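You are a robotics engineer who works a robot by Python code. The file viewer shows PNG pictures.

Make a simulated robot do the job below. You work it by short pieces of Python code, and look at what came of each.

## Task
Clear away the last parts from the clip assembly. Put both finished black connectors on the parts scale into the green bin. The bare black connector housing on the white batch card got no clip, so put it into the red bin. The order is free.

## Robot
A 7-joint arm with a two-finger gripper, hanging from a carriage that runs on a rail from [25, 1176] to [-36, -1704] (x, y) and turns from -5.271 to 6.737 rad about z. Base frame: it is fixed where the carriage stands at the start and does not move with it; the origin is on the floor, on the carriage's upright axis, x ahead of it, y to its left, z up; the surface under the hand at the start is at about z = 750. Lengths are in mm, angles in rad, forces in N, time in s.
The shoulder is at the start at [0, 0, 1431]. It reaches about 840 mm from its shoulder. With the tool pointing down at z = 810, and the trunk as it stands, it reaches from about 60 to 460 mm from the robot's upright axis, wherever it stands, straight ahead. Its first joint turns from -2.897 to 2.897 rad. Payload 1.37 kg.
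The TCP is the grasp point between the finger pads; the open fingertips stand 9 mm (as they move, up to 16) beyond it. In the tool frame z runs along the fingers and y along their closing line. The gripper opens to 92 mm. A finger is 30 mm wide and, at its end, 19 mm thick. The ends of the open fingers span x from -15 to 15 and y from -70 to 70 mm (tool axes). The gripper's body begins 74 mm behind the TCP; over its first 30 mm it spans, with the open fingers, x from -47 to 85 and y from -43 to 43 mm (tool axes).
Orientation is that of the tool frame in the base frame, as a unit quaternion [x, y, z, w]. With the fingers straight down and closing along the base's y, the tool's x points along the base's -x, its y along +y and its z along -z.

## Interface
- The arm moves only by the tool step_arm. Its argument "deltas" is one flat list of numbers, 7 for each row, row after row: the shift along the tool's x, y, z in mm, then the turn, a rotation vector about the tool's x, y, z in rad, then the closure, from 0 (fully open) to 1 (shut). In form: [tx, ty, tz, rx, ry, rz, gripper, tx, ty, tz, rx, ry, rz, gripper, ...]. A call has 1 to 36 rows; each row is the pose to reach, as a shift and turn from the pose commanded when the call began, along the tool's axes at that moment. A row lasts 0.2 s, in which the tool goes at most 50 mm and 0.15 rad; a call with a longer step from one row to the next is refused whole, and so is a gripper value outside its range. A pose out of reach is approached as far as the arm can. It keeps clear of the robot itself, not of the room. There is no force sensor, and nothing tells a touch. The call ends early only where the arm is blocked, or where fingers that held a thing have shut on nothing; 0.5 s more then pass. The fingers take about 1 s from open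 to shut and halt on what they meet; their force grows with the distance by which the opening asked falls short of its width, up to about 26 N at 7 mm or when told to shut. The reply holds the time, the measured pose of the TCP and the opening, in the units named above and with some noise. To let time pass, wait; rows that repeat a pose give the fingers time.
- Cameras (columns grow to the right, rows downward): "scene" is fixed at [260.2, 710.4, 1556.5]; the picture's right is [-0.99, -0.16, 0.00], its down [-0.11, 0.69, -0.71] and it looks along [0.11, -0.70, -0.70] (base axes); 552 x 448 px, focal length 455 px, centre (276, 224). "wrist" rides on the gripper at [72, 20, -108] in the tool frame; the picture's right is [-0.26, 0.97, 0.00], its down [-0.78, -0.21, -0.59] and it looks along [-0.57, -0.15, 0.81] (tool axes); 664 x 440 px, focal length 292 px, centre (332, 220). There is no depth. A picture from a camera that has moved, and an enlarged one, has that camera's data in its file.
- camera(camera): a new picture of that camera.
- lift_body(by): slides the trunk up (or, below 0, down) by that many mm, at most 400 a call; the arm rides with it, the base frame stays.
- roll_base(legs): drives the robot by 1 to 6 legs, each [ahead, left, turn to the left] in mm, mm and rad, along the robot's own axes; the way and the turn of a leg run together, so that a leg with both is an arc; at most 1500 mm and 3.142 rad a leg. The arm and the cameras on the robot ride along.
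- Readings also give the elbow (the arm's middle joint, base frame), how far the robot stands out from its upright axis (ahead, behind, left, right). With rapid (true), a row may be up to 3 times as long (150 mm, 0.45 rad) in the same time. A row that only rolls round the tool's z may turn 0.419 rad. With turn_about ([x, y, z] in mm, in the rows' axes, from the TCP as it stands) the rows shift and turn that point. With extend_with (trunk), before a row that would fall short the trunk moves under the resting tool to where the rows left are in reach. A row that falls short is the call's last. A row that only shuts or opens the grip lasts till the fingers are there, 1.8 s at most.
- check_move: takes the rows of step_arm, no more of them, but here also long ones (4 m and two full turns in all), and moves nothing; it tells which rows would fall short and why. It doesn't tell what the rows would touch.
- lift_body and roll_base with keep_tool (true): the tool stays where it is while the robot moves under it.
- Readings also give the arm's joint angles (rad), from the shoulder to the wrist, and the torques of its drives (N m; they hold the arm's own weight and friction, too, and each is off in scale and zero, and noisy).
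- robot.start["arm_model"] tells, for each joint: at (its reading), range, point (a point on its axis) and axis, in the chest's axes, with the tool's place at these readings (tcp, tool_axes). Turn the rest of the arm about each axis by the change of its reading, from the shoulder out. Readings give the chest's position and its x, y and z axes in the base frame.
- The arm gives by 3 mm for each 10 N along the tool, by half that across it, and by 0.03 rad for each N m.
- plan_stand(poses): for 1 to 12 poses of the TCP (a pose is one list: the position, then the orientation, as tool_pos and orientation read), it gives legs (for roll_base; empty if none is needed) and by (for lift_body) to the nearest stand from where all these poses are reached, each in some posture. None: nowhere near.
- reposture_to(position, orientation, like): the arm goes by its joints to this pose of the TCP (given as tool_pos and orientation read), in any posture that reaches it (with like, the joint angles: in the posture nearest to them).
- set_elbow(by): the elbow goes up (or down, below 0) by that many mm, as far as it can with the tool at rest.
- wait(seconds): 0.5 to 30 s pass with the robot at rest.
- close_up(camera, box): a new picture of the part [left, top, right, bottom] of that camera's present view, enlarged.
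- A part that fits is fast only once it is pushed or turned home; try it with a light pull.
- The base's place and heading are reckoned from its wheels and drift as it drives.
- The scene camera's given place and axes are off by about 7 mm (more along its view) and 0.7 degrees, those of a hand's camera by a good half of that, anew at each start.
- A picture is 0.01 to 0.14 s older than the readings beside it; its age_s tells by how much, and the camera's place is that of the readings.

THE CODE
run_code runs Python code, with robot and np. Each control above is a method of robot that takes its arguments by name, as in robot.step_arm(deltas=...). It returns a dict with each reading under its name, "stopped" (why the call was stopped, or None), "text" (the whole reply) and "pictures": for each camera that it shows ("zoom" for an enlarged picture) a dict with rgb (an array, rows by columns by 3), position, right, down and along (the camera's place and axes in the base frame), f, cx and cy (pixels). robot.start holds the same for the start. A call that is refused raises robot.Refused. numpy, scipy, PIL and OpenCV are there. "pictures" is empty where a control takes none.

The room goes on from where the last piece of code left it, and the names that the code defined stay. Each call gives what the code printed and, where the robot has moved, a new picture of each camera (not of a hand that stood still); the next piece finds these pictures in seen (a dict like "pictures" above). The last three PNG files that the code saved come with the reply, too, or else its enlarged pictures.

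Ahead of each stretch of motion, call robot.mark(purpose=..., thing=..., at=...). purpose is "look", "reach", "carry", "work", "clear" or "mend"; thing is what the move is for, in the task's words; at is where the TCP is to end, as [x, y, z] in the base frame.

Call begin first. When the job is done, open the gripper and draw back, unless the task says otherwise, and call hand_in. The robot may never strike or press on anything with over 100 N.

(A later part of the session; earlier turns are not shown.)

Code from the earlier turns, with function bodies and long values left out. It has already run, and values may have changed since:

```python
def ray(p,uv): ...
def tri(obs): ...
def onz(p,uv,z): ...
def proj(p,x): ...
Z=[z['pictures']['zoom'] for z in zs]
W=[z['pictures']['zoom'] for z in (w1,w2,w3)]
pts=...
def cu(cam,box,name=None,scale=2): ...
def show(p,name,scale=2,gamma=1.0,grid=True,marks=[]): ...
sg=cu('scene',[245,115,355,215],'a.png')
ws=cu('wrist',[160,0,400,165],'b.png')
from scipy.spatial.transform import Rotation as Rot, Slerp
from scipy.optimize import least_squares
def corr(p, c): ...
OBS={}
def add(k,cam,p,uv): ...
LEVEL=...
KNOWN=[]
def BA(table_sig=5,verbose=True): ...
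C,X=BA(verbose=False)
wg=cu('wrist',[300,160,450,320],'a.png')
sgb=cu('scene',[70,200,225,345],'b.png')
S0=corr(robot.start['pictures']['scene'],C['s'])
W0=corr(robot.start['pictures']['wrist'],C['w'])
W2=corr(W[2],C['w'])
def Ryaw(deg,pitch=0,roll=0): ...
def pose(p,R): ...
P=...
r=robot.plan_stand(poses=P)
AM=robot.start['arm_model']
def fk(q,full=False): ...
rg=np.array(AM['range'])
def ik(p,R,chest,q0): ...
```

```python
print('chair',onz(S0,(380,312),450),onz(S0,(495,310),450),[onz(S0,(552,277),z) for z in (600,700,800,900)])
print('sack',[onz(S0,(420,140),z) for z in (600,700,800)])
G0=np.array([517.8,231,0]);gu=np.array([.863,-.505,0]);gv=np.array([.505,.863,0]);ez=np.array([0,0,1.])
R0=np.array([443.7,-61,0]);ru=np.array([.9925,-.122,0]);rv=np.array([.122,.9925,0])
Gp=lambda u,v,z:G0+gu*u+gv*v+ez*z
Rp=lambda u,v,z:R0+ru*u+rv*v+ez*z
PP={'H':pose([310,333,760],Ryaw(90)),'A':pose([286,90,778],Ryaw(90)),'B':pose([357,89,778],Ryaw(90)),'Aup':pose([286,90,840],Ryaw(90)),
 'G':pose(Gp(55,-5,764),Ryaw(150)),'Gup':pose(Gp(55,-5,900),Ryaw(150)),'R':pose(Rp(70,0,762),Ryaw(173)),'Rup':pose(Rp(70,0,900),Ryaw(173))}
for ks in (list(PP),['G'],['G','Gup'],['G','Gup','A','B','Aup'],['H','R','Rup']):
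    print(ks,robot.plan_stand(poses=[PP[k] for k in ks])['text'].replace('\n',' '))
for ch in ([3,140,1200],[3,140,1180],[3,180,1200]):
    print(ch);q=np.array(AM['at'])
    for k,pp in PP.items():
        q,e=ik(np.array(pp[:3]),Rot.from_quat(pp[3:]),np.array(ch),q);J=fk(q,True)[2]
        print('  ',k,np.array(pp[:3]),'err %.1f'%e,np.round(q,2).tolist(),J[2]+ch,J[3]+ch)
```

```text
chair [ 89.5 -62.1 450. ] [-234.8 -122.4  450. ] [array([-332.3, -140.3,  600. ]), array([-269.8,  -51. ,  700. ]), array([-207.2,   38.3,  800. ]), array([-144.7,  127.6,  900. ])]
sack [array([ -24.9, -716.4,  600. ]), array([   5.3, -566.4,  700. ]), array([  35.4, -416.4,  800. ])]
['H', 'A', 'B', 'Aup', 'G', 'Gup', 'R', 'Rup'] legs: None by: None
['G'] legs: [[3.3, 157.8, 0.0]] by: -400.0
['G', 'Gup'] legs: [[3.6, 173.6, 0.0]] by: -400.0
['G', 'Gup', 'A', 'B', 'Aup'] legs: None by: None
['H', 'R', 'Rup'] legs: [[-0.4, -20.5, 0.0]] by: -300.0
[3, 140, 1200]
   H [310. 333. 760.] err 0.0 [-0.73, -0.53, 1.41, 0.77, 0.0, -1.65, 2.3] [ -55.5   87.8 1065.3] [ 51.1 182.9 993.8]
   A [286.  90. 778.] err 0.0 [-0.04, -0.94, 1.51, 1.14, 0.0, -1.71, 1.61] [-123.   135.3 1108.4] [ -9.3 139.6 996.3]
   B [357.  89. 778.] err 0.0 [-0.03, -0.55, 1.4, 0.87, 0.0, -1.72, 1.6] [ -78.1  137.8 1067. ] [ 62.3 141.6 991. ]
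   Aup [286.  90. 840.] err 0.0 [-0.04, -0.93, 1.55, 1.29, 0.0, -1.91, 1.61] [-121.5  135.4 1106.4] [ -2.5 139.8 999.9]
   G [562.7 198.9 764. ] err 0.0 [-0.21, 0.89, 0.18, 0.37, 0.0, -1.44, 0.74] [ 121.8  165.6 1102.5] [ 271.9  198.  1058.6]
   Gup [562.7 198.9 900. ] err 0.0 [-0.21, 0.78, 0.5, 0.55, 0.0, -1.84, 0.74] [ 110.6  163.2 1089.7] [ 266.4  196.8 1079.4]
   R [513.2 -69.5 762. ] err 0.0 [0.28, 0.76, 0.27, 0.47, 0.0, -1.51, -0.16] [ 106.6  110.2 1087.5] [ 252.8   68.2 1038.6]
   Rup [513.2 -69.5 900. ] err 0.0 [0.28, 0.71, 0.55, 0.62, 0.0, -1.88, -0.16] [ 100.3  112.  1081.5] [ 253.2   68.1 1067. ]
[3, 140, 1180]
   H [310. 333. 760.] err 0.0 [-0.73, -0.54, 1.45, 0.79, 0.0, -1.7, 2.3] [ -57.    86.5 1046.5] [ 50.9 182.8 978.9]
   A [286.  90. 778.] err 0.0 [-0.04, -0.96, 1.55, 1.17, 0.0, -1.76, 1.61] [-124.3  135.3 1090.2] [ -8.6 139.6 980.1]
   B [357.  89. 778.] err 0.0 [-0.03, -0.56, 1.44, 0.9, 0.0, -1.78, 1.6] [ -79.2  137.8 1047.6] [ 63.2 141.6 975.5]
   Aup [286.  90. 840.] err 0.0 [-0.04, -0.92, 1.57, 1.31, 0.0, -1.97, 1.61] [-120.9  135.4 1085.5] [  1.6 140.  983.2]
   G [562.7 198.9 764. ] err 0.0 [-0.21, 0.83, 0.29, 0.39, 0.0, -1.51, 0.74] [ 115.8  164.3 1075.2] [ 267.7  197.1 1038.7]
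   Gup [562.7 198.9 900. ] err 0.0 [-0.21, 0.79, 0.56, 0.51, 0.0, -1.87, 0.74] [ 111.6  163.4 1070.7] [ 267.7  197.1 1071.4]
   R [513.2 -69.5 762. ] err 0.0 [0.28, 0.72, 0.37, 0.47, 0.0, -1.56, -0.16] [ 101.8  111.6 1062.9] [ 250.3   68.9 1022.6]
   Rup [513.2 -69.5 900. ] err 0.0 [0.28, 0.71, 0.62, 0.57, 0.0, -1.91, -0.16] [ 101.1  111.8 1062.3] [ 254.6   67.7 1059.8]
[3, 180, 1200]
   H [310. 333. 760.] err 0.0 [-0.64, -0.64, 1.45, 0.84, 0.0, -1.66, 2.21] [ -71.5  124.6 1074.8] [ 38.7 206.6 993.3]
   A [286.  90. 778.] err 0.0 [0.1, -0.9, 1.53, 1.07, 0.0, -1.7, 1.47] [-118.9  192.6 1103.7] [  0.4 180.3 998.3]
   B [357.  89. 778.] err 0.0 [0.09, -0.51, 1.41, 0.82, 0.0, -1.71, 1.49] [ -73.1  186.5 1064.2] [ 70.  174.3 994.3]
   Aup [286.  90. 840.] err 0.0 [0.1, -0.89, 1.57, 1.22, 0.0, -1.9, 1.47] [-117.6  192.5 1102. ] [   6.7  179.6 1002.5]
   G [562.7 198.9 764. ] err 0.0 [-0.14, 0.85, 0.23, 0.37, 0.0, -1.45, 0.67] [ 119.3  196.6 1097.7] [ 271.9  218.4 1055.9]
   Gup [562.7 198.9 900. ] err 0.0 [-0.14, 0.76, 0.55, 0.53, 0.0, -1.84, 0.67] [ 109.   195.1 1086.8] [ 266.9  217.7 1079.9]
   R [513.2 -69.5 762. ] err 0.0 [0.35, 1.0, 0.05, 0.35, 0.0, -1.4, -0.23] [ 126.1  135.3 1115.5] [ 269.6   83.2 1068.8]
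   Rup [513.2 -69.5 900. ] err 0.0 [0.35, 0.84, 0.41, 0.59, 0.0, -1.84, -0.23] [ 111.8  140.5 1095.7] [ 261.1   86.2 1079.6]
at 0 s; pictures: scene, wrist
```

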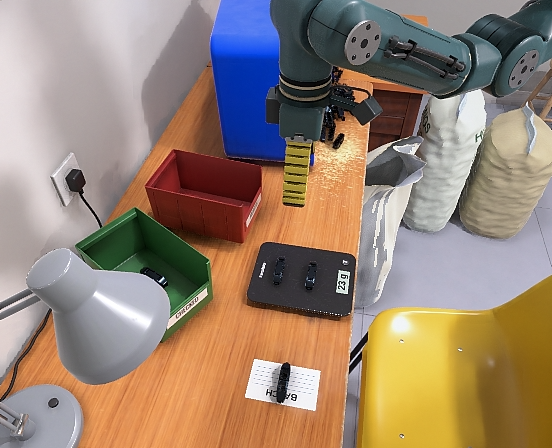

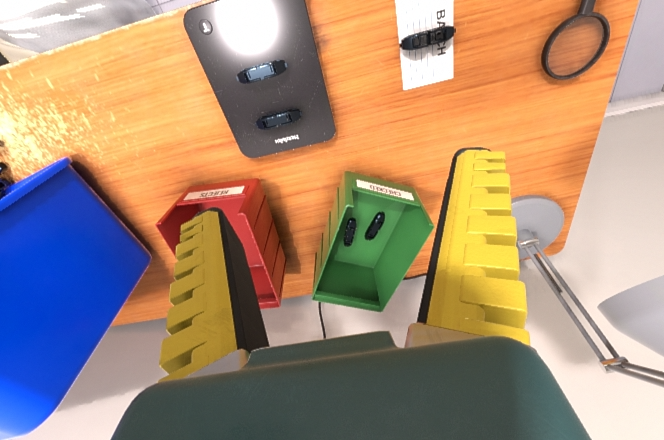

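```python
robot.mark(purpose='reach',thing='bare black connector housing',at=[310,333,761])
r=robot.roll_base(legs=[[2.9,135,0]]);print(r['text'])
r=robot.lift_body(by=-255);print(r['text'])
last=r
```

```text
clock: 1.5
tool_pos: [313.6, 327.2, 1134.2]
orientation: [-0.001, 1.0, 0.0, 0.001]
gripper_width: 91.7
joint angles: [-0.716, -0.499, 1.66, 0.852, -0.002, -2.011, 0.716]
joint torques: [-0.66, 9.27, 12.7, 7.21, -0.63, 0.1, -0.09]
elbow: [63.3, 191.0, 1263.1]
trunk travel left (down, up): [-470.0, 190.0]
robot x, y, heading: [1.9, 137.6, -0.0]
stands out: [359.0, 138.0, 288.0, 129.0]
chest position: [2.2, 136.3, 1431.2]
chest axes: [[1.0, 0.0, 0.0], [0.0, 1.0, 0.0], [0.0, 0.0, 1.0]]
clock: 5.4
tool_pos: [314.4, 328.3, 879.2]
orientation: [-0.001, 1.0, 0.0, 0.001]
gripper_width: 91.7
joint angles: [-0.716, -0.492, 1.639, 0.869, 0.0, -2.016, 0.716]
joint torques: [-0.62, 10.28, 12.52, 6.19, -0.73, -0.05, -0.07]
elbow: [63.4, 189.6, 1007.0]
trunk travel left (down, up): [-215.0, 445.0]
robot x, y, heading: [1.9, 138.1, -0.0]
stands out: [359.0, 137.0, 288.0, 128.0]
chest position: [2.1, 136.5, 1178.0]
chest axes: [[1.0, 0.0, 0.0], [0.0, 1.0, 0.0], [0.0, 0.0, 1.0]]
at 5 s; pictures: scene, wrist
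```

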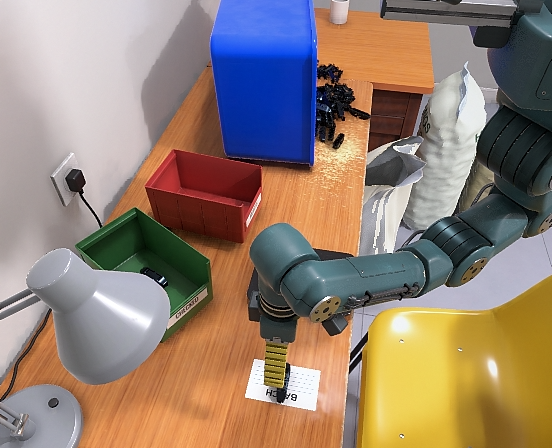

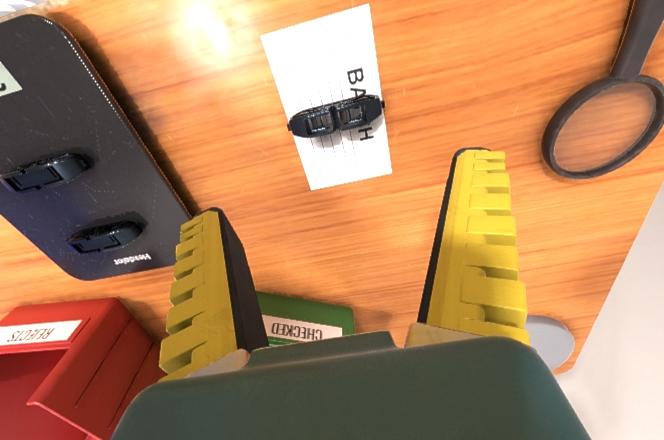

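```python
wa=cu('wrist',[230,0,440,200],'a.png')
wb=cu('wrist',[280,80,395,155]);show(wb,'b.png',gamma=.6)
wc=cu('wrist',[0,135,200,275]);show(wc,'c.png',gamma=.6)
for k in ['card+x-y','card+x+y']: print(k,2*proj(corr(wa,C['w']),X[k]))
for k in ['H-y','H+y']: print(k,2*proj(corr(wb,C['w']),X[k]))
for k in ['A+y','B+y','Hex H','Hex r','Actr','Bctr']: print(k,2*proj(corr(wc,C['w']),X[k]))
print(wa['position'],wb['position'],wc['position'],seen['wrist']['position'])
```

```text
card+x-y [568.7 842.4]
card+x+y [924.3 766.5]
H-y [123.7 579.7]
H+y [1235.5  307.3]
A+y [541.3 190.3]
B+y [878.6 610.2]
Hex H [947.2 770.1]
Hex r [733.2 811. ]
Actr [229.4 277.1]
Bctr [623.  688.2]
[241.7 347.1 985.9] [241.7 347.1 985.9] [241.7 347.1 985.9] [241.7 347.1 985.9]
at 5 s; pictures: a.png, b.png, c.png
```

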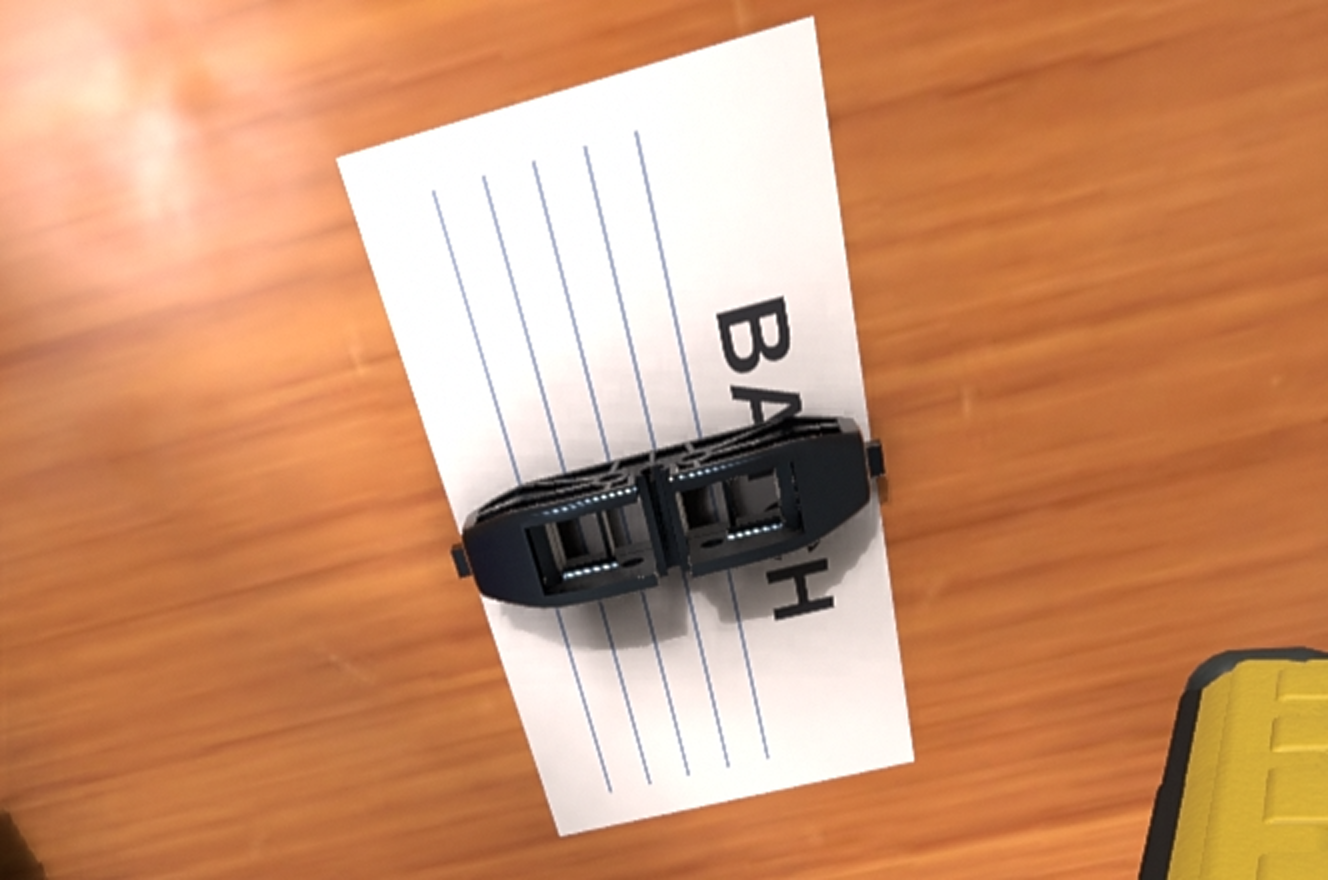

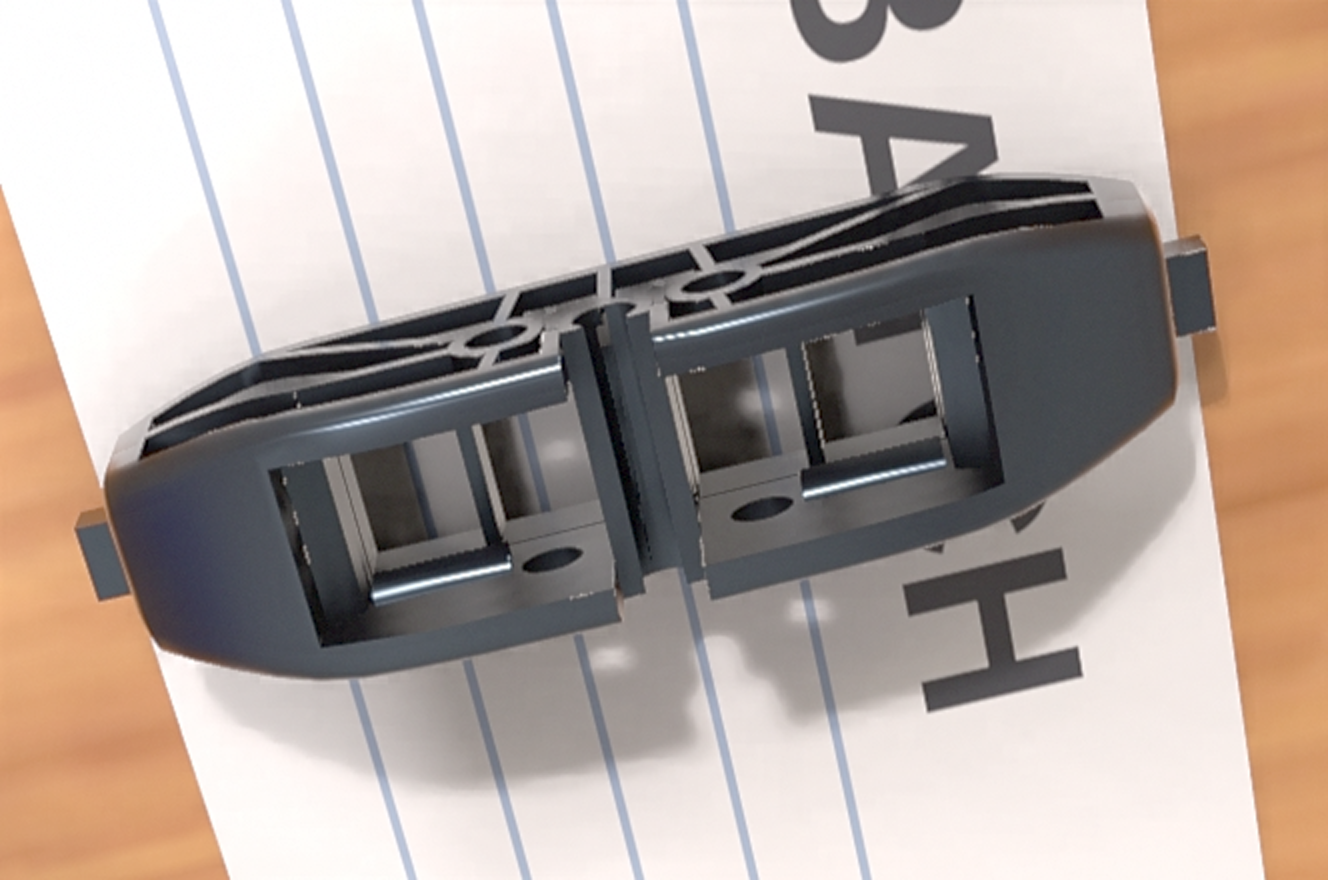

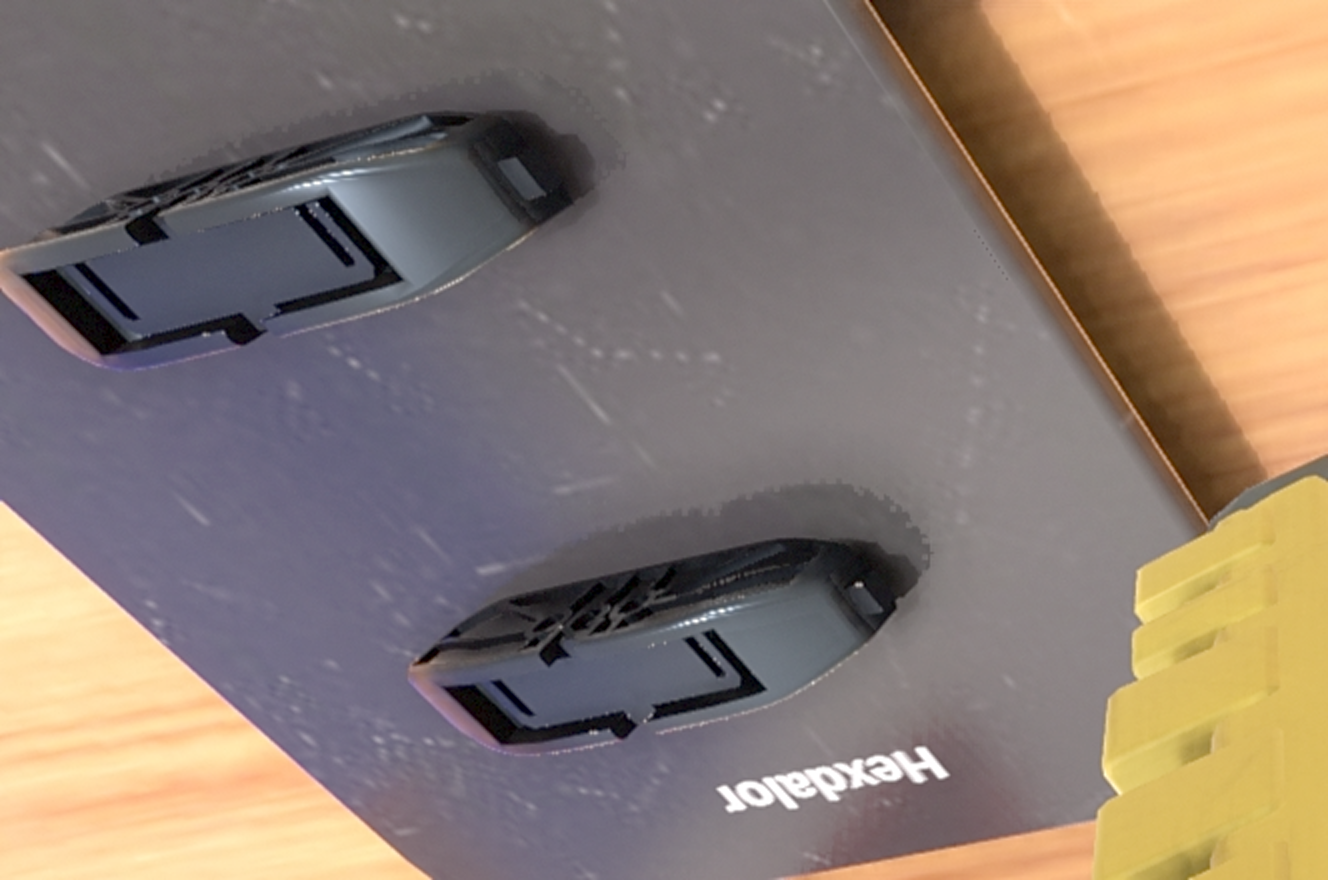

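```python
h=lambda a,b:(a/2,b/2)
add('card+x-y','w',wa,h(560,836));add('card+x+y','w',wa,h(914,762))
add('card-x-y','w',wa,h(336,158));add('card-x+y','w',wa,h(814,16))
add('card-x-y','s',Z[1],(455,166));add('card-x+y','s',Z[1],(429,366))
add('H-y','w',wb,h(99,563));add('H+y','w',wb,h(1194,291))
add('A+y','w',wc,h(522,178));add('B+y','w',wc,h(865,599));add('Actr','w',wc,h(208,273));add('Bctr','w',wc,h(604,686))
for k,a,b,c in [('Hw1',(268,470),(260,178),(297,150)),('Hw2',(322,647),(268,223),(262,146)),('Hw3',(973,294),(419,135),(276,274)),('Hw4',(1004,483),(421,181),(240,268))]:
    add(k,'w',wb,h(*a));add(k,'w',W[1],b);add(k,'s',Z[1],c)
LEVEL['table']+=['card-x-y','card-x+y']
def BA(table_sig=5,verbose=True):
    keys=list(OBS)
    views=sorted({tuple(p['position']) for k in keys for c,p,uv in OBS[k] if c=='w'});nv=len(views)
    X0=np.array([tri([(p,uv) for c,p,uv in OBS[k]])[0] for k in keys]);sc=np.array([1,1,1,.001,.001,.001]);n0=12+6*nv
    def cam(v,c,p):
        if c=='s': return corr(p,v[:6]*sc)
        i=views.index(tuple(p['position']));return corr(p,(v[6:12]+v[12+6*i:18+6*i])*sc)
    def res(v):
        X=dict(zip(keys,v[n0:].reshape(-1,3)));r=[];cache={}
        for k in keys:
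            for c,p,uv in OBS[k]:
                if id(p) not in cache: cache[id(p)]=cam(v,c,p)
                q=cache[id(p)];dist=(X[k]-q['position'])@q['along']
                s=2. if (k[0] in 'GR') else 0.5
                r+=list((proj(q,X[k])-uv)/p['f']*dist/s)
        for c,p,uv,x,s in KNOWN:
            q=cam(v,c,p);dist=(x-q['position'])@q['along'];r+=list((proj(q,x)-uv)/p['f']*dist/s)
        for g,ks in LEVEL.items():
            zz=np.array([X[k][2] for k in ks]);w=np.array([1/2.5 if k[0] in 'GR' else 1/.4 for k in ks]);m=(zz*w*w).sum()/(w*w).sum();r+=list((zz-m)*w)
            if g=='table': r.append((m-750)/table_sig)
        r+=list(v[:3]/[5,5,9])+list(v[3:6]/9)+list(v[6:9]/3.)+list(v[9:12]/6)+list((v[12:n0].reshape(-1,6)/[.7,.7,.5,1.5,1.5,1.5]).ravel())
        return np.array(r)
    s=least_squares(res,np.r_[np.zeros(n0),X0.ravel()],loss='soft_l1',f_scale=2)
    v=s.x;C={'s':v[:6]*sc,'w':v[6:12]*sc};X=dict(zip(keys,v[n0:].reshape(-1,3)))
    sd=np.sqrt(np.diag(np.linalg.inv(s.jac.T@s.jac)))
    if verbose:
        print('cost',s.cost,'cams',v[:12],'sd',sd[:12],'views',v[12:n0])
        for i,k in enumerate(keys): print(k,X[k],'sd',sd[n0+3*i:n0+3+3*i],tri([(cam(v,c,p),uv) for c,p,uv in OBS[k]])[1])
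    return C,X
C,X=BA()
def gcl(w): return float(np.clip(1-w/92.,0,1))
def cur(r=None):
    r=r or last;return np.array(r['tool_pos'],float),Rot.from_quat(r['orientation'])
def rows_for(seq,start=None):
    p0,Ra=start or CMD;out=[]
    for p,R,g in seq: out+=list(Ra.inv().apply(np.array(p,float)-p0))+list((Ra.inv()*R).as_rotvec())+[g]
    return [float(a) for a in out]
def go(seq,**kw):
    global last,CMD
    r=robot.step_arm(deltas=rows_for(seq),**kw);last=r
    CMD=(np.array(seq[-1][0],float),seq[-1][1]) if not r['stopped'] else cur(r)
    p,R=cur(r)
    print('stopped',r['stopped'],'t',r['clock'],'pos',p,'err',p-seq[-1][0],'roterr mrad',1000*(R*seq[-1][1].inv()).as_rotvec(),'w',r['gripper_width'],'\n q',r['joint angles'],'tq',r['joint torques'],'chest',r['chest position'])
    if r['stopped']: print(r['text'])
    return r
def line(p1,R1,g0,g1,n,start=None):
    p0,Ra=start or CMD;sl=Slerp([0,1],Rot.concatenate([Ra,R1]));out=[]
    for i in range(1,n+1):
        t=i/n;s=.4*t+.6*(3*t*t-2*t**3);s=min(s,1);out.append((p0+(np.array(p1)-p0)*s,sl(s),g0+(g1-g0)*t))
    return out
CMD=cur()
Hc=(X['H-y']+X['H+y'])/2;d=X['H+y']-X['H-y'];Hyaw=np.degrees(np.arctan2(d[1],d[0]));print(Hc,Hyaw)
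seq=line([Hc[0],Hc[1],800],Ryaw(Hyaw),0,gcl(46),14)
print(robot.check_move(deltas=rows_for(seq))['text'])
```

```text
cost 13.940386242073462 cams [ -1.    3.7   9.  -10.6  -1.5  -4.5   0.1   0.3  -1.8  -0.8  -3.1  -3.7] sd [3.3 3.5 4.2 4.6 4.6 4.3 2.5 2.2 2.5 3.5 3.8 4.1] views [-0.3 -0.2 -0.   0.2 -0.6 -0.4  0.3  0.2 -0.  -0.2  0.5  0.1]
card+x-y [371.7 291.1 747.9] sd [2.4 2.9 2.8] [0.2, 0.2, 0.3]
card+x+y [373.5 367.6 748. ] sd [2.4 2.9 2.8] [0.1, 0.1, 0.1]
H-y [308.  292.4 755.5] sd [2.4 2.8 2.9] [0.2, 0.2, 0.3]
H+y [309.8 369.4 755.6] sd [2.4 2.8 2.9] [0.2, 0.3, 0.4]
A+y [287.  129.4 774.6] sd [2.5 2.9 2.8] [0.4, 0.2, 0.4]
B+y [357.1 127.3 774.3] sd [2.6 2.9 2.8] [0.1, 0.2, 0.1]
Actr [285.6  89.  782. ] sd [2.6 2.9 2.8] [0.3, 0.2, 0.3]
Bctr [356.5  87.9 782.1] sd [2.6 2.9 2.8] [0.3, 0.2, 0.2]
Hex H [393.9 108.2 766.3] sd [2.7 2.9 3.1] [0.7, 0.7]
Hex r [392.8  67.5 766.4] sd [2.7 3.  3.1] [0.5, 0.5]
G+x-y [676.7  52.1 875.4] sd [4.1 4.1 3.9] [0.2, 0.2]
G+x+y [752.3 176.6 874.6] sd [4.2 3.9 3.8] [1.3, 1.3]
Gf-y [480.4 167.4 874.9] sd [3.1 3.4 3.8] [0.7, 0.7]
R+x+y [682.3 -18.4 875.4] sd [4.3 4.4 3.9] [0.5, 0.5]
Rf+y [451.4   9.6 876.3] sd [3.3 4.1 4.1] [0.8, 0.8]
Rf-y [ 435.6 -134.2  875.7] sd [3.6 5.  4.2] [0.3, 0.3]
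Rf+y bottom [457.8   5.2 748.9] sd [3.5 4.  3.7] [0.8, 0.8]
Gf-y bottom [486.  168.2 747.9] sd [3.2 3.5 3.6] [0.4, 0.4]
T [215.5  36.  766.9] sd [2.8 3.1 3.6] [0.0, 0.0]
card-x-y [244.1 294.5 747.9] sd [2.4 2.8 2.9] [0.0, 0.0]
card-x+y [245.9 370.8 748. ] sd [2.4 2.8 2.8] [0.1, 0.1]
Hw1 [302.2 307.6 766. ] sd [2.4 2.8 2.9] [0.3, 0.2, 0.2]
Hw2 [314.5 308.2 766.5] sd [2.4 2.8 2.9] [0.6, 0.4, 0.5]
Hw3 [303.3 354.5 764.9] sd [2.4 2.8 2.9] [0.2, 0.3, 0.5]
Hw4 [315.7 354.4 765. ] sd [2.4 2.8 2.9] [0.2, 0.1, 0.1]
[308.9 330.9 755.5] 88.65917820949336
every row is in reach
at 5 s; pictures: scene, wrist
```

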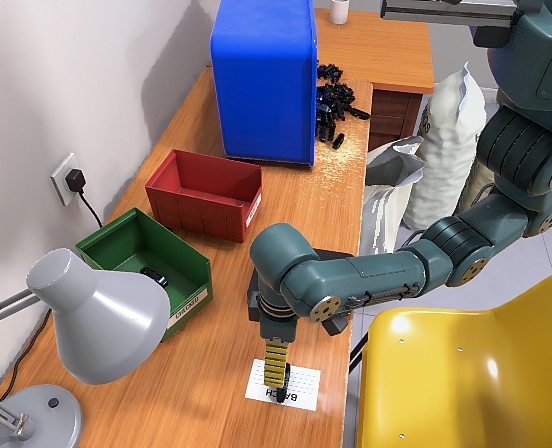

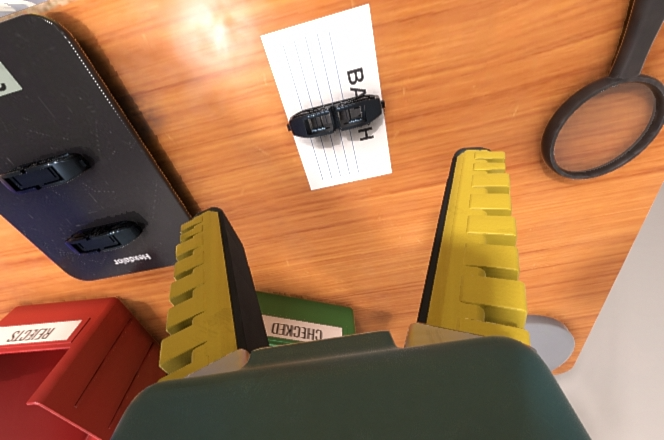

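```python
robot.mark(purpose='reach',thing='bare black connector housing',at=[float(Hc[0]),float(Hc[1]),767])
r=go(seq)
wd=cu('wrist',[200,60,500,260]);show(wd,'a.png',gamma=.7)
sd_=cu('scene',[235,335,335,420]);show(sd_,'b.png')
p,R=cur()
for k in ['card+x-y','card+x+y','card-x-y','card-x+y','H+y','Hw1','Hw2','Hw3','Hw4']: print(k,2*proj(corr(wd,C['w']),X[k]))
print('tcp',2*proj(corr(wd,C['w']),p),2*proj(corr(sd_,C['s']),p))
```

```text
stopped None t 8.7 pos [309.1 328.6 801.3] err [ 0.2 -2.3  1.3] roterr mrad [0.  2.8 0.8] w 46.5 
 q [-0.728, -0.534, 1.487, 0.878, 0.002, -1.834, 2.321] tq [-0.61, 8.38, 13.11, 6.89, -0.71, -0.01, -0.09] chest [2.2, 136.6, 1178.1]
card+x-y [1089.2  577.6]
card+x+y [1064.2    1.8]
card-x-y [271.7 752.3]
card-x+y [ 31.6 294.8]
H+y [511.1 171.9]
Hw1 [597.3 668.4]
Hw2 [685.  645.9]
Hw3 [494.4 339.9]
Hw4 [597.2 311. ]
tcp [606.1 686.4] [542.  354.7]
at 9 s; pictures: scene, wrist, a.png, b.png
```

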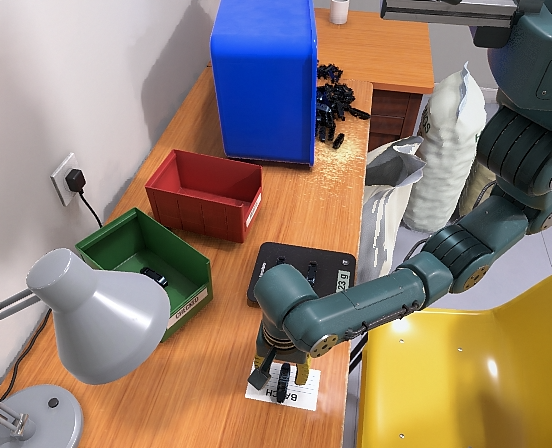

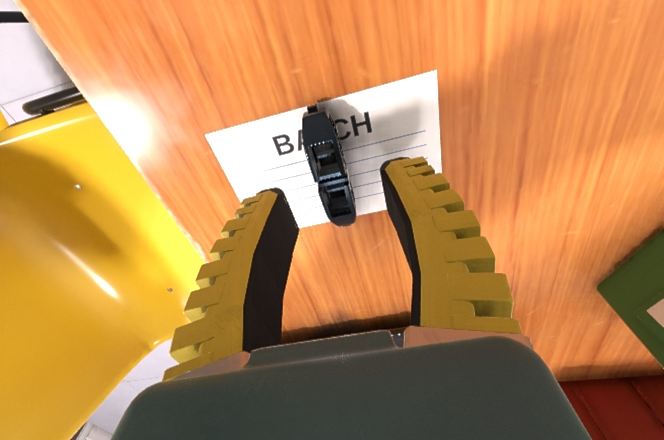

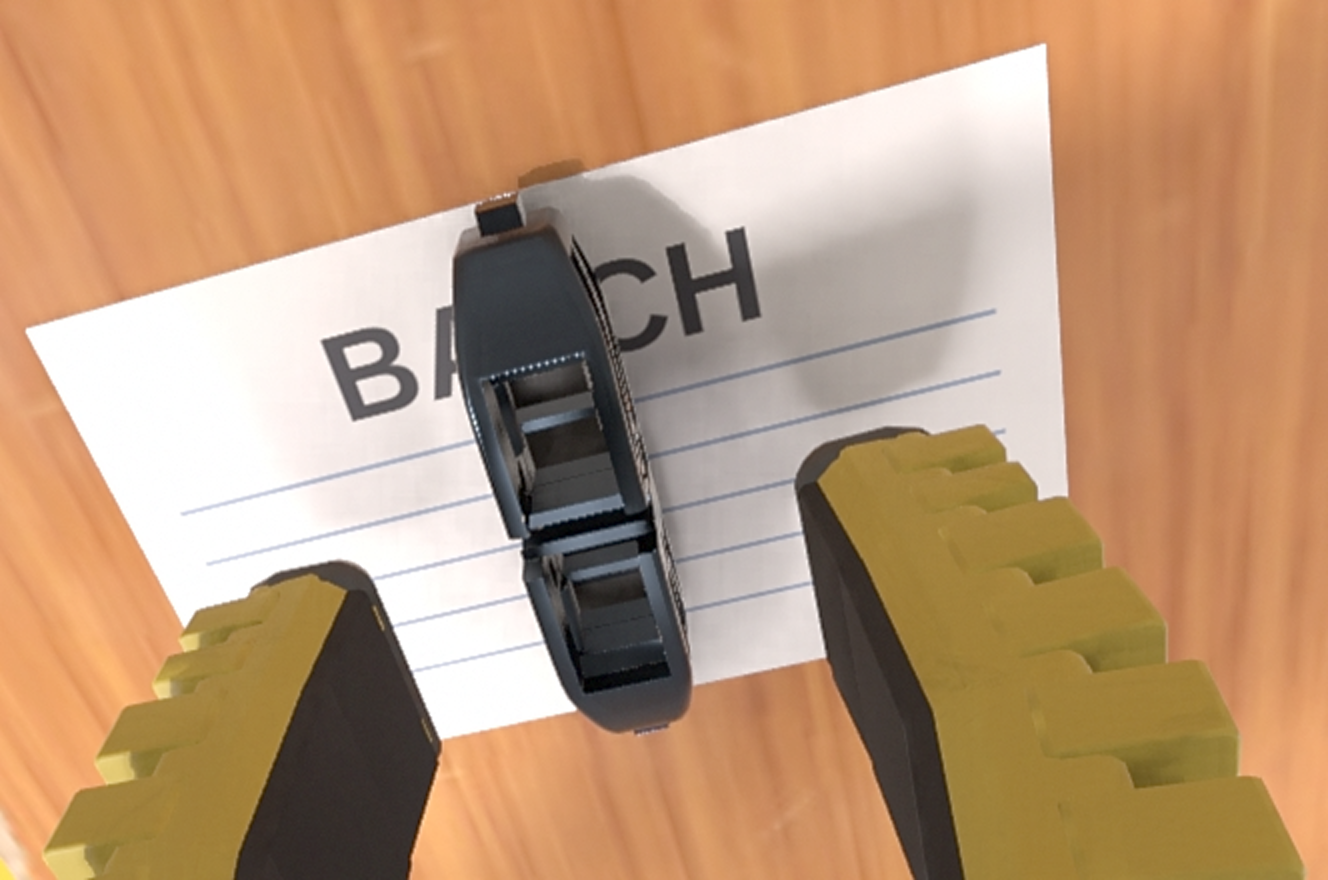

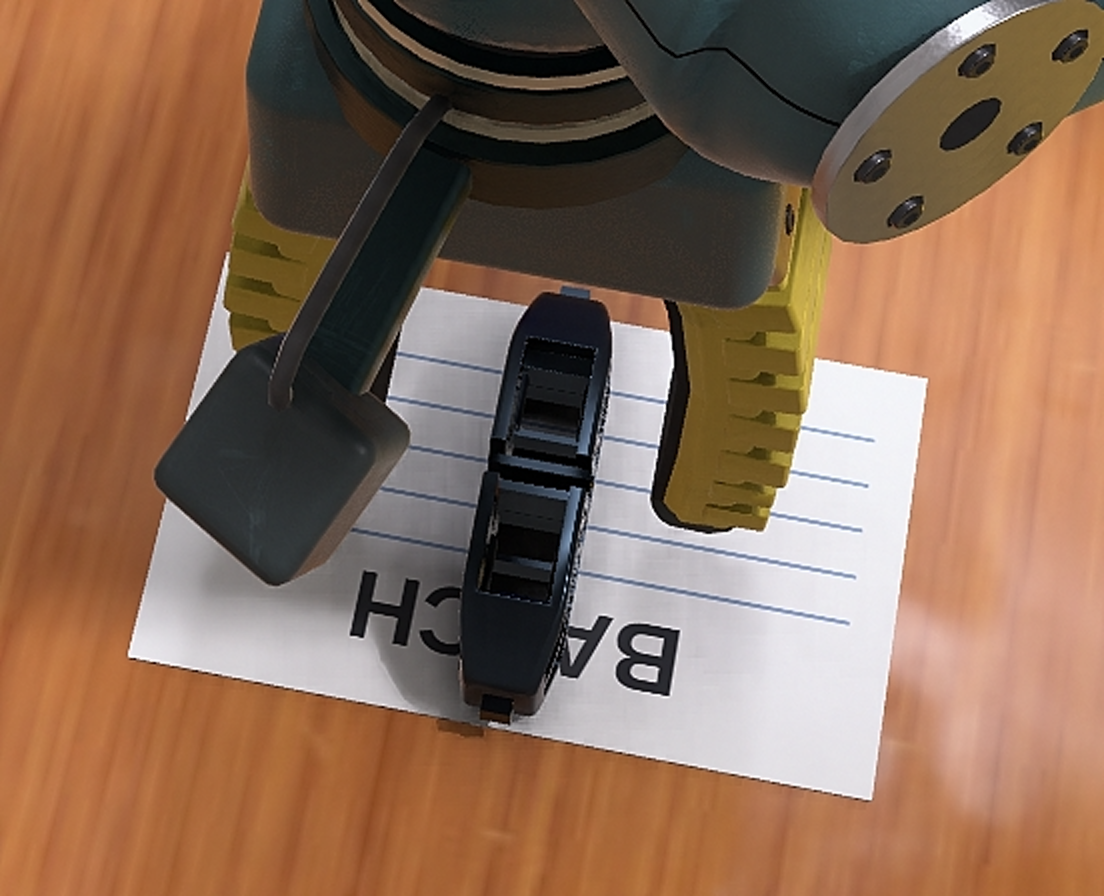

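```python
add('card+x+y','w',wd,h(1046,43));add('card-x+y','w',wd,h(26,328));add('H+y','w',wd,h(500,218))
add('Hw1','w',wd,h(585,693));add('Hw2','w',wd,h(671,676));add('Hw3','w',wd,h(480,377));add('Hw4','w',wd,h(585,352))
for k,a in [('card+x+y',(128,657)),('card-x+y',(871,801)),('card-x-y',(928,378)),('Hw1',(597,347)),('Hw2',(528,338)),('Hw3',(550,603)),('Hw4',(479,591)),('H+y',(498,703)),('H-y',(574,293))]:
    OBS[k]=[o for o in OBS[k] if o[0]!='s'];add(k,'s',sd_,h(*a))
add('tip','w',wd,h(197,603));add('tip','s',sd_,h(766,529))
C,X=BA()
print('tip in tool',R.inv().apply(X['tip']-p))
q=corr(wd,C['w'])
def ontool(q,uv,ax,val):
    o,d=ray(q,uv);o=R.inv().apply(o-p);d=R.inv().apply(d);return o+d*(val-o[ax])/d[ax]
for uv in [(345,590),(365,572),(335,561),(312,574),(197,603),(817,484),(797,480),(830,442),(880,428)]:
    print(uv,ontool(q,h(*uv),0,14))
print(ontool(q,h(441,745),0,-12),ontool(q,h(833,680),0,-12))
```

```text
cost 14.973362217817158 cams [ -0.9   4.   10.  -10.2   1.1  -6.6  -0.7  -1.5  -3.   -0.1  -4.1  -4.4] sd [3.2 3.4 3.1 4.1 4.1 4.1 1.  1.7 2.  3.3 3.6 4.1] views [-0.2 -0.2 -0.   0.1 -0.4 -0.3  0.1  0.3 -0.1 -0.3  0.   0.1  0.1 -0.2
  0.   0.2  0.1 -0.1]
card+x-y [368.8 290.5 748.5] sd [0.9 0.9 2.7] [0.2, 0.1, 0.2]
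card+x+y [370.7 366.8 748.5] sd [0.8 0.9 2.7] [0.1, 0.1, 0.1, 0.1]
H-y [305.3 292.  756.6] sd [0.8 0.9 2.8] [0.2, 0.2, 0.1]
H+y [306.9 368.2 757. ] sd [0.8 0.9 2.7] [0.3, 0.3, 0.3, 0.1]
A+y [284.3 129.  775.3] sd [1.2 1.1 2.7] [0.4, 0.2, 0.4]
B+y [354.3 127.  775. ] sd [1.2 1.  2.7] [0.1, 0.2, 0.1]
Actr [282.9  88.7 782.8] sd [1.3 1.1 2.8] [0.2, 0.2, 0.2]
Bctr [353.7  87.6 782.8] sd [1.3 1.1 2.8] [0.3, 0.1, 0.2]
Hex H [391.  107.9 767. ] sd [1.4 1.2 3.1] [0.7, 0.7]
Hex r [389.9  67.3 767.1] sd [1.5 1.3 3.1] [0.5, 0.5]
G+x-y [673.6  52.  875.3] sd [3.4 3.  3.9] [0.4, 0.4]
G+x+y [748.8 176.4 874.5] sd [3.4 2.8 3.7] [1.0, 1.0]
Gf-y [477.7 167.  874.9] sd [2.3 2.2 3.8] [0.7, 0.7]
R+x+y [679.2 -18.5 875.3] sd [3.6 3.3 3.9] [0.3, 0.3]
Rf+y [448.8   9.2 876.2] sd [2.6 3.1 4. ] [0.9, 0.9]
Rf-y [ 433.  -134.7  875.7] sd [3.  4.1 4.2] [0.3, 0.3]
Rf+y bottom [454.8   5.  749.4] sd [2.6 2.6 3.6] [0.9, 0.9]
Gf-y bottom [482.9 167.8 748.4] sd [2.1 2.  3.5] [0.5, 0.5]
T [212.9  36.1 768.4] sd [1.6 1.6 3.5] [0.0, 0.0]
card-x-y [241.5 293.7 748.5] sd [0.9 1.  2.7] [0.1, 0.1]
card-x+y [243.4 370.1 748.5] sd [0.9 0.9 2.7] [0.1, 0.2, 0.3]
Hw1 [299.4 307.  766.3] sd [0.8 0.8 2.7] [0.2, 0.2, 0.1, 0.2]
Hw2 [311.5 307.6 767.5] sd [0.8 0.8 2.7] [0.4, 0.3, 0.1, 0.2]
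Hw3 [300.6 353.7 766.1] sd [0.8 0.8 2.7] [0.1, 0.3, 0.2, 0.1]
Hw4 [312.8 353.5 766.3] sd [0.8 0.8 2.7] [0.1, 0.1, 0.2, 0.2]
tip [266.2 345.6 788.5] sd [0.9 1.2 2.9] [0.3, 0.3]
tip in tool [ 16.  -43.2  13. ]
(345, 590) [ 14.  -26.6  11.9]
(365, 572) [ 14.  -24.7  15. ]
(335, 561) [ 14.  -29.   19.4]
(312, 574) [ 14.  -31.5  17.6]
(197, 603) [ 14.  -45.5  17.2]
(817, 484) [14.  24.9 10.6]
(797, 480) [14.  23.1 12.5]
(830, 442) [14.  27.6 19.2]
(880, 428) [14.  33.  19.7]
[-12.  -24.9  16.2] [-12.   22.9  12.5]
at 9 s; pictures: none, as the robot has not moved
```

```python
Hc=(X['H-y']+X['H+y'])/2
CMD=(np.array([309.0,329.0,801.0]),CMD[1])
tgt=np.array([Hc[0],Hc[1],768.5])
robot.mark(purpose='reach',thing='bare black connector housing',at=tgt.tolist())
seq=line(tgt,Ryaw(88.8),gcl(46),gcl(46),4)
seq+=[(tgt,Ryaw(88.8),gcl(46))]+[(tgt,Ryaw(88.8),1.0)]
r=go(seq)
we=cu('wrist',[200,80,500,280]);show(we,'a.png',gamma=.7)
se=cu('scene',[235,345,335,430]);show(se,'b.png')
```

```text
stopped None t 10.5 pos [304.9 333.  769.3] err [-1.2  2.9  0.8] roterr mrad [ 0.   0.  -0.3] w 8.3 
 q [-0.742, -0.527, 1.405, 0.901, 0.0, -1.78, 2.334] tq [-0.42, 8.25, 10.76, 6.04, -0.58, 0.38, -0.14] chest [3.0, 137.3, 1174.2]
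at 10 s; pictures: scene, wrist, a.png, b.png
```

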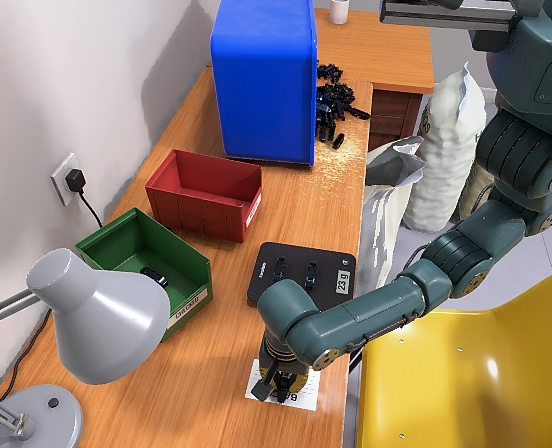

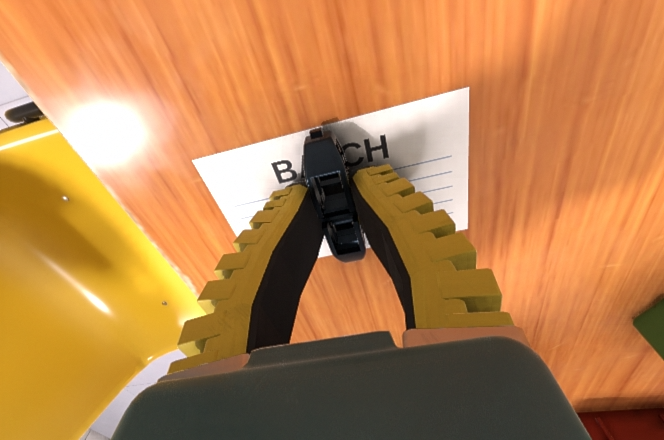

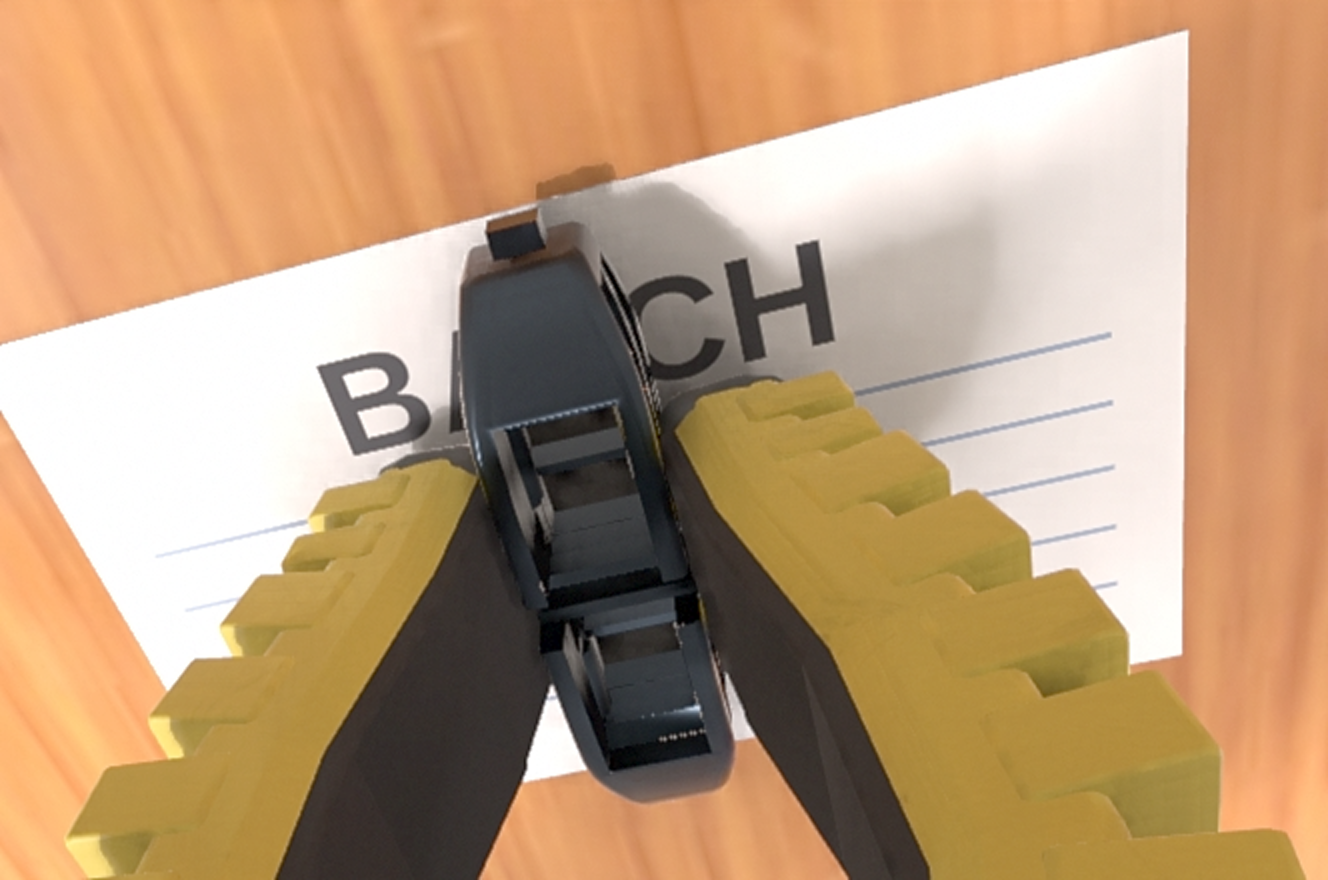

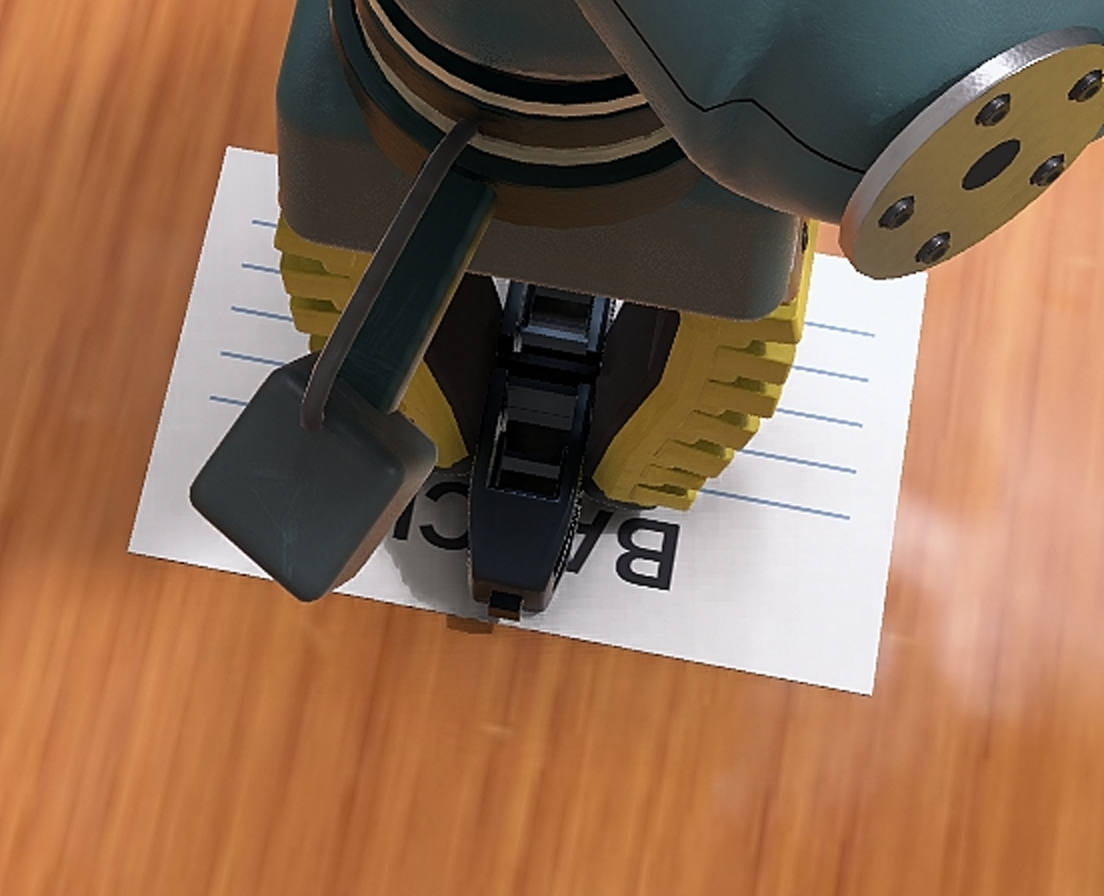

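```python
from scipy.interpolate import BSpline
def setbins():
    global R0,ru,rv,G0,gu,gv,Ryw,Gyw
    R0=(X['Rf+y']+X['Rf-y'])/2*[1,1,0];d=(X['R+x+y']-X['Rf+y'])*[1,1,0];ru=d/np.linalg.norm(d);rv=np.cross(ez,ru)
    d=(X['G+x-y']-X['Gf-y'])*[1,1,0];gu=d/np.linalg.norm(d);gv=np.cross(ez,gu);G0=X['Gf-y']*[1,1,0]+72.5*gv
    Ryw=np.degrees(np.arctan2(-ru[1],-ru[0]));Gyw=np.degrees(np.arctan2(-gu[1],-gu[0]));print(R0,Ryw,G0,Gyw)
setbins()
def flow(ctrl,vmax=42,acc=11,wmax=.125):
    # ctrl rows: x,y,z,yaw,pitch,roll,closure ; smooth B-spline with eased speed
    c=np.array(ctrl,float);n=len(c);k=min(3,n-1)
    sp=BSpline(np.r_[[0]*k,np.linspace(0,1,n-k+1),[1]*k],c,k);u=np.linspace(0,1,1500);Y=sp(u)
    ds=np.maximum(np.linalg.norm(np.diff(Y[:,:3],axis=0),axis=1),np.radians(np.linalg.norm(np.diff(Y[:,3:6],axis=0),axis=1))*vmax/wmax)+1e-9
    s=np.r_[0,np.cumsum(ds)];sm=(s[1:]+s[:-1])/2
    tn=np.diff(Y[:,:3],axis=0)/ds[:,None];kap=np.linalg.norm(np.gradient(tn,sm,axis=0),axis=1)+1e-9
    v=np.minimum.reduce([np.full_like(sm,vmax),np.sqrt(2*acc*sm),np.sqrt(2*acc*(s[-1]-sm)),np.sqrt(1.5*acc/kap)])
    for i in range(1,len(v)): v[i]=min(v[i],np.sqrt(v[i-1]**2+2*acc*ds[i]))
    for i in range(len(v)-2,-1,-1): v[i]=min(v[i],np.sqrt(v[i+1]**2+2*acc*ds[i]))
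    t=np.r_[0,np.cumsum(ds/v)];N=int(np.ceil(t[-1]));Yo=sp(np.interp(np.linspace(0,t[-1],N+1)[1:],t,u))
    return [(y[:3],Ryaw(*y[3:6]),float(np.clip(y[6],0,1))) for y in Yo]
def boxpts(lo,hi,st=7):
    g=np.meshgrid(*[np.linspace(a,b,max(2,int((b-a)/st)+1)) for a,b in zip(lo,hi)]);return np.stack([a.ravel() for a in g],1)
def hand(w,part):
    H={'body':np.r_[boxpts([-28,-44,-150],[28,44,-74]),boxpts([-48,-30,-150],[-28,30,-85])],'cam':np.r_[boxpts([58,-2,-145],[105,45,-96]),boxpts([28,0,-150],[60,28,-120])]}
    f=[]
    for z in np.linspace(-74,16,14):
        yo=np.interp(z,[-74,-40,16],[48,40+w*.28,w/2+22])
        for s in(-1,1): f.append(boxpts([-16,yo-21,z],[16,yo,z+.1])*[1,s,1])
    H['fing']=np.concatenate(f)
    if part is not None: H['part']=boxpts([-41+part,-9,2],[41+part,9,21])
    return H
def boxd(P,lo,hi): return np.linalg.norm(np.maximum(np.maximum(np.array(lo)-P,P-np.array(hi)),0),axis=1).min()
WALLS={'front':([0,-73,748],[8,73,822]),'s+':([0,67,748],[231,74,877]),'s-':([0,-74,748],[231,-67,877]),'post+':([-1,60,748],[6,73,877]),'post-':([-1,-73,748],[6,-60,877]),'back':([218,-73,748],[232,73,877])}
def clear(seq,part=None,lim=30):
    best={}
    for i in range(len(seq)):
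      for f in (.5,1):
        p0,Ra,g=seq[max(i-1,0)];p1,Rb,g=seq[i];p=p0+(p1-p0)*f;R=Rb
        for hn,Pt in hand(max(18,92*(1-g)),part).items():
            Pw=R.apply(Pt)+p
            for bn,(O,u,v) in {'G':(G0,gu,gv),'R':(R0,ru,rv)}.items():
                L=np.stack([(Pw-O)@u,(Pw-O)@v,Pw[:,2]],1)
                for wn,(lo,hi) in WALLS.items():
                    d=boxd(L,lo,hi);key=(hn,bn,wn)
                    if d<best.get(key,(1e9,))[0]: best[key]=(round(float(d),1),i)
    print(len(seq),'rows;',{' '.join(k):v for k,v in best.items() if v[0]<lim})
c0=CMD[0]
seq=flow([[*c0,88.8,0,0,1],[c0[0],c0[1],840,88.8,0,0,1],[330,250,875,105,0,0,1],[370,60,885,150,0,0,1],[*Rp(-30,10,885),Ryw,0,0,1],[*Rp(55,0,880),Ryw,0,0,1],[*Rp(68,0,850),Ryw,0,0,1]])
clear(seq,0,45);print(robot.check_move(deltas=rows_for(seq+[(Rp(70,0,773),Ryaw(Ryw),1)]))['text'])
for s in seq: print(s[0])
```

```text
[440.9 -62.7   0. ] 173.15644889652063 [514.4 229.5   0. ] 149.5791249908536
19 rows; {'fing R front': (38.9, 16), 'fing R s+': (7.1, 14), 'fing R s-': (24.4, 18), 'fing R post+': (4.8, 14), 'fing R post-': (30.9, 15), 'part R front': (20.1, 18), 'part R s+': (10.0, 13), 'part R post+': (8.1, 13)}
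would fall short: row 8, 9, 10 (row 8: joint 3, 6 at its end (1 is at the shoulder); short by 22.0 mm and 0.087 rad; another posture of the arm reaches the last pose; with extend_with the robot looks for a place from which the rows are in reach)
[306.1 330.  775. ]
[306.6 328.4 792.2]
[308.9 320.4 818.8]
[314.8 299.3 844.6]
[322.9 269.3 859.9]
[331.  237.1 868.2]
[338.4 205.8 873.4]
[345.6 174.9 877.1]
[352.7 144.3 879.8]
[360.  113.7 881.7]
[367.8  82.9 883. ]
[376.8  51.5 884. ]
[388.2  19.2 884.6]
[406.6 -14.9 884.5]
[436.3 -43.6 883.2]
[470.1 -60.6 878.4]
[494.3 -68.1 867.6]
[505.6 -70.4 855.4]
[508.4 -70.8 850. ]
at 10 s; pictures: scene, wrist
```

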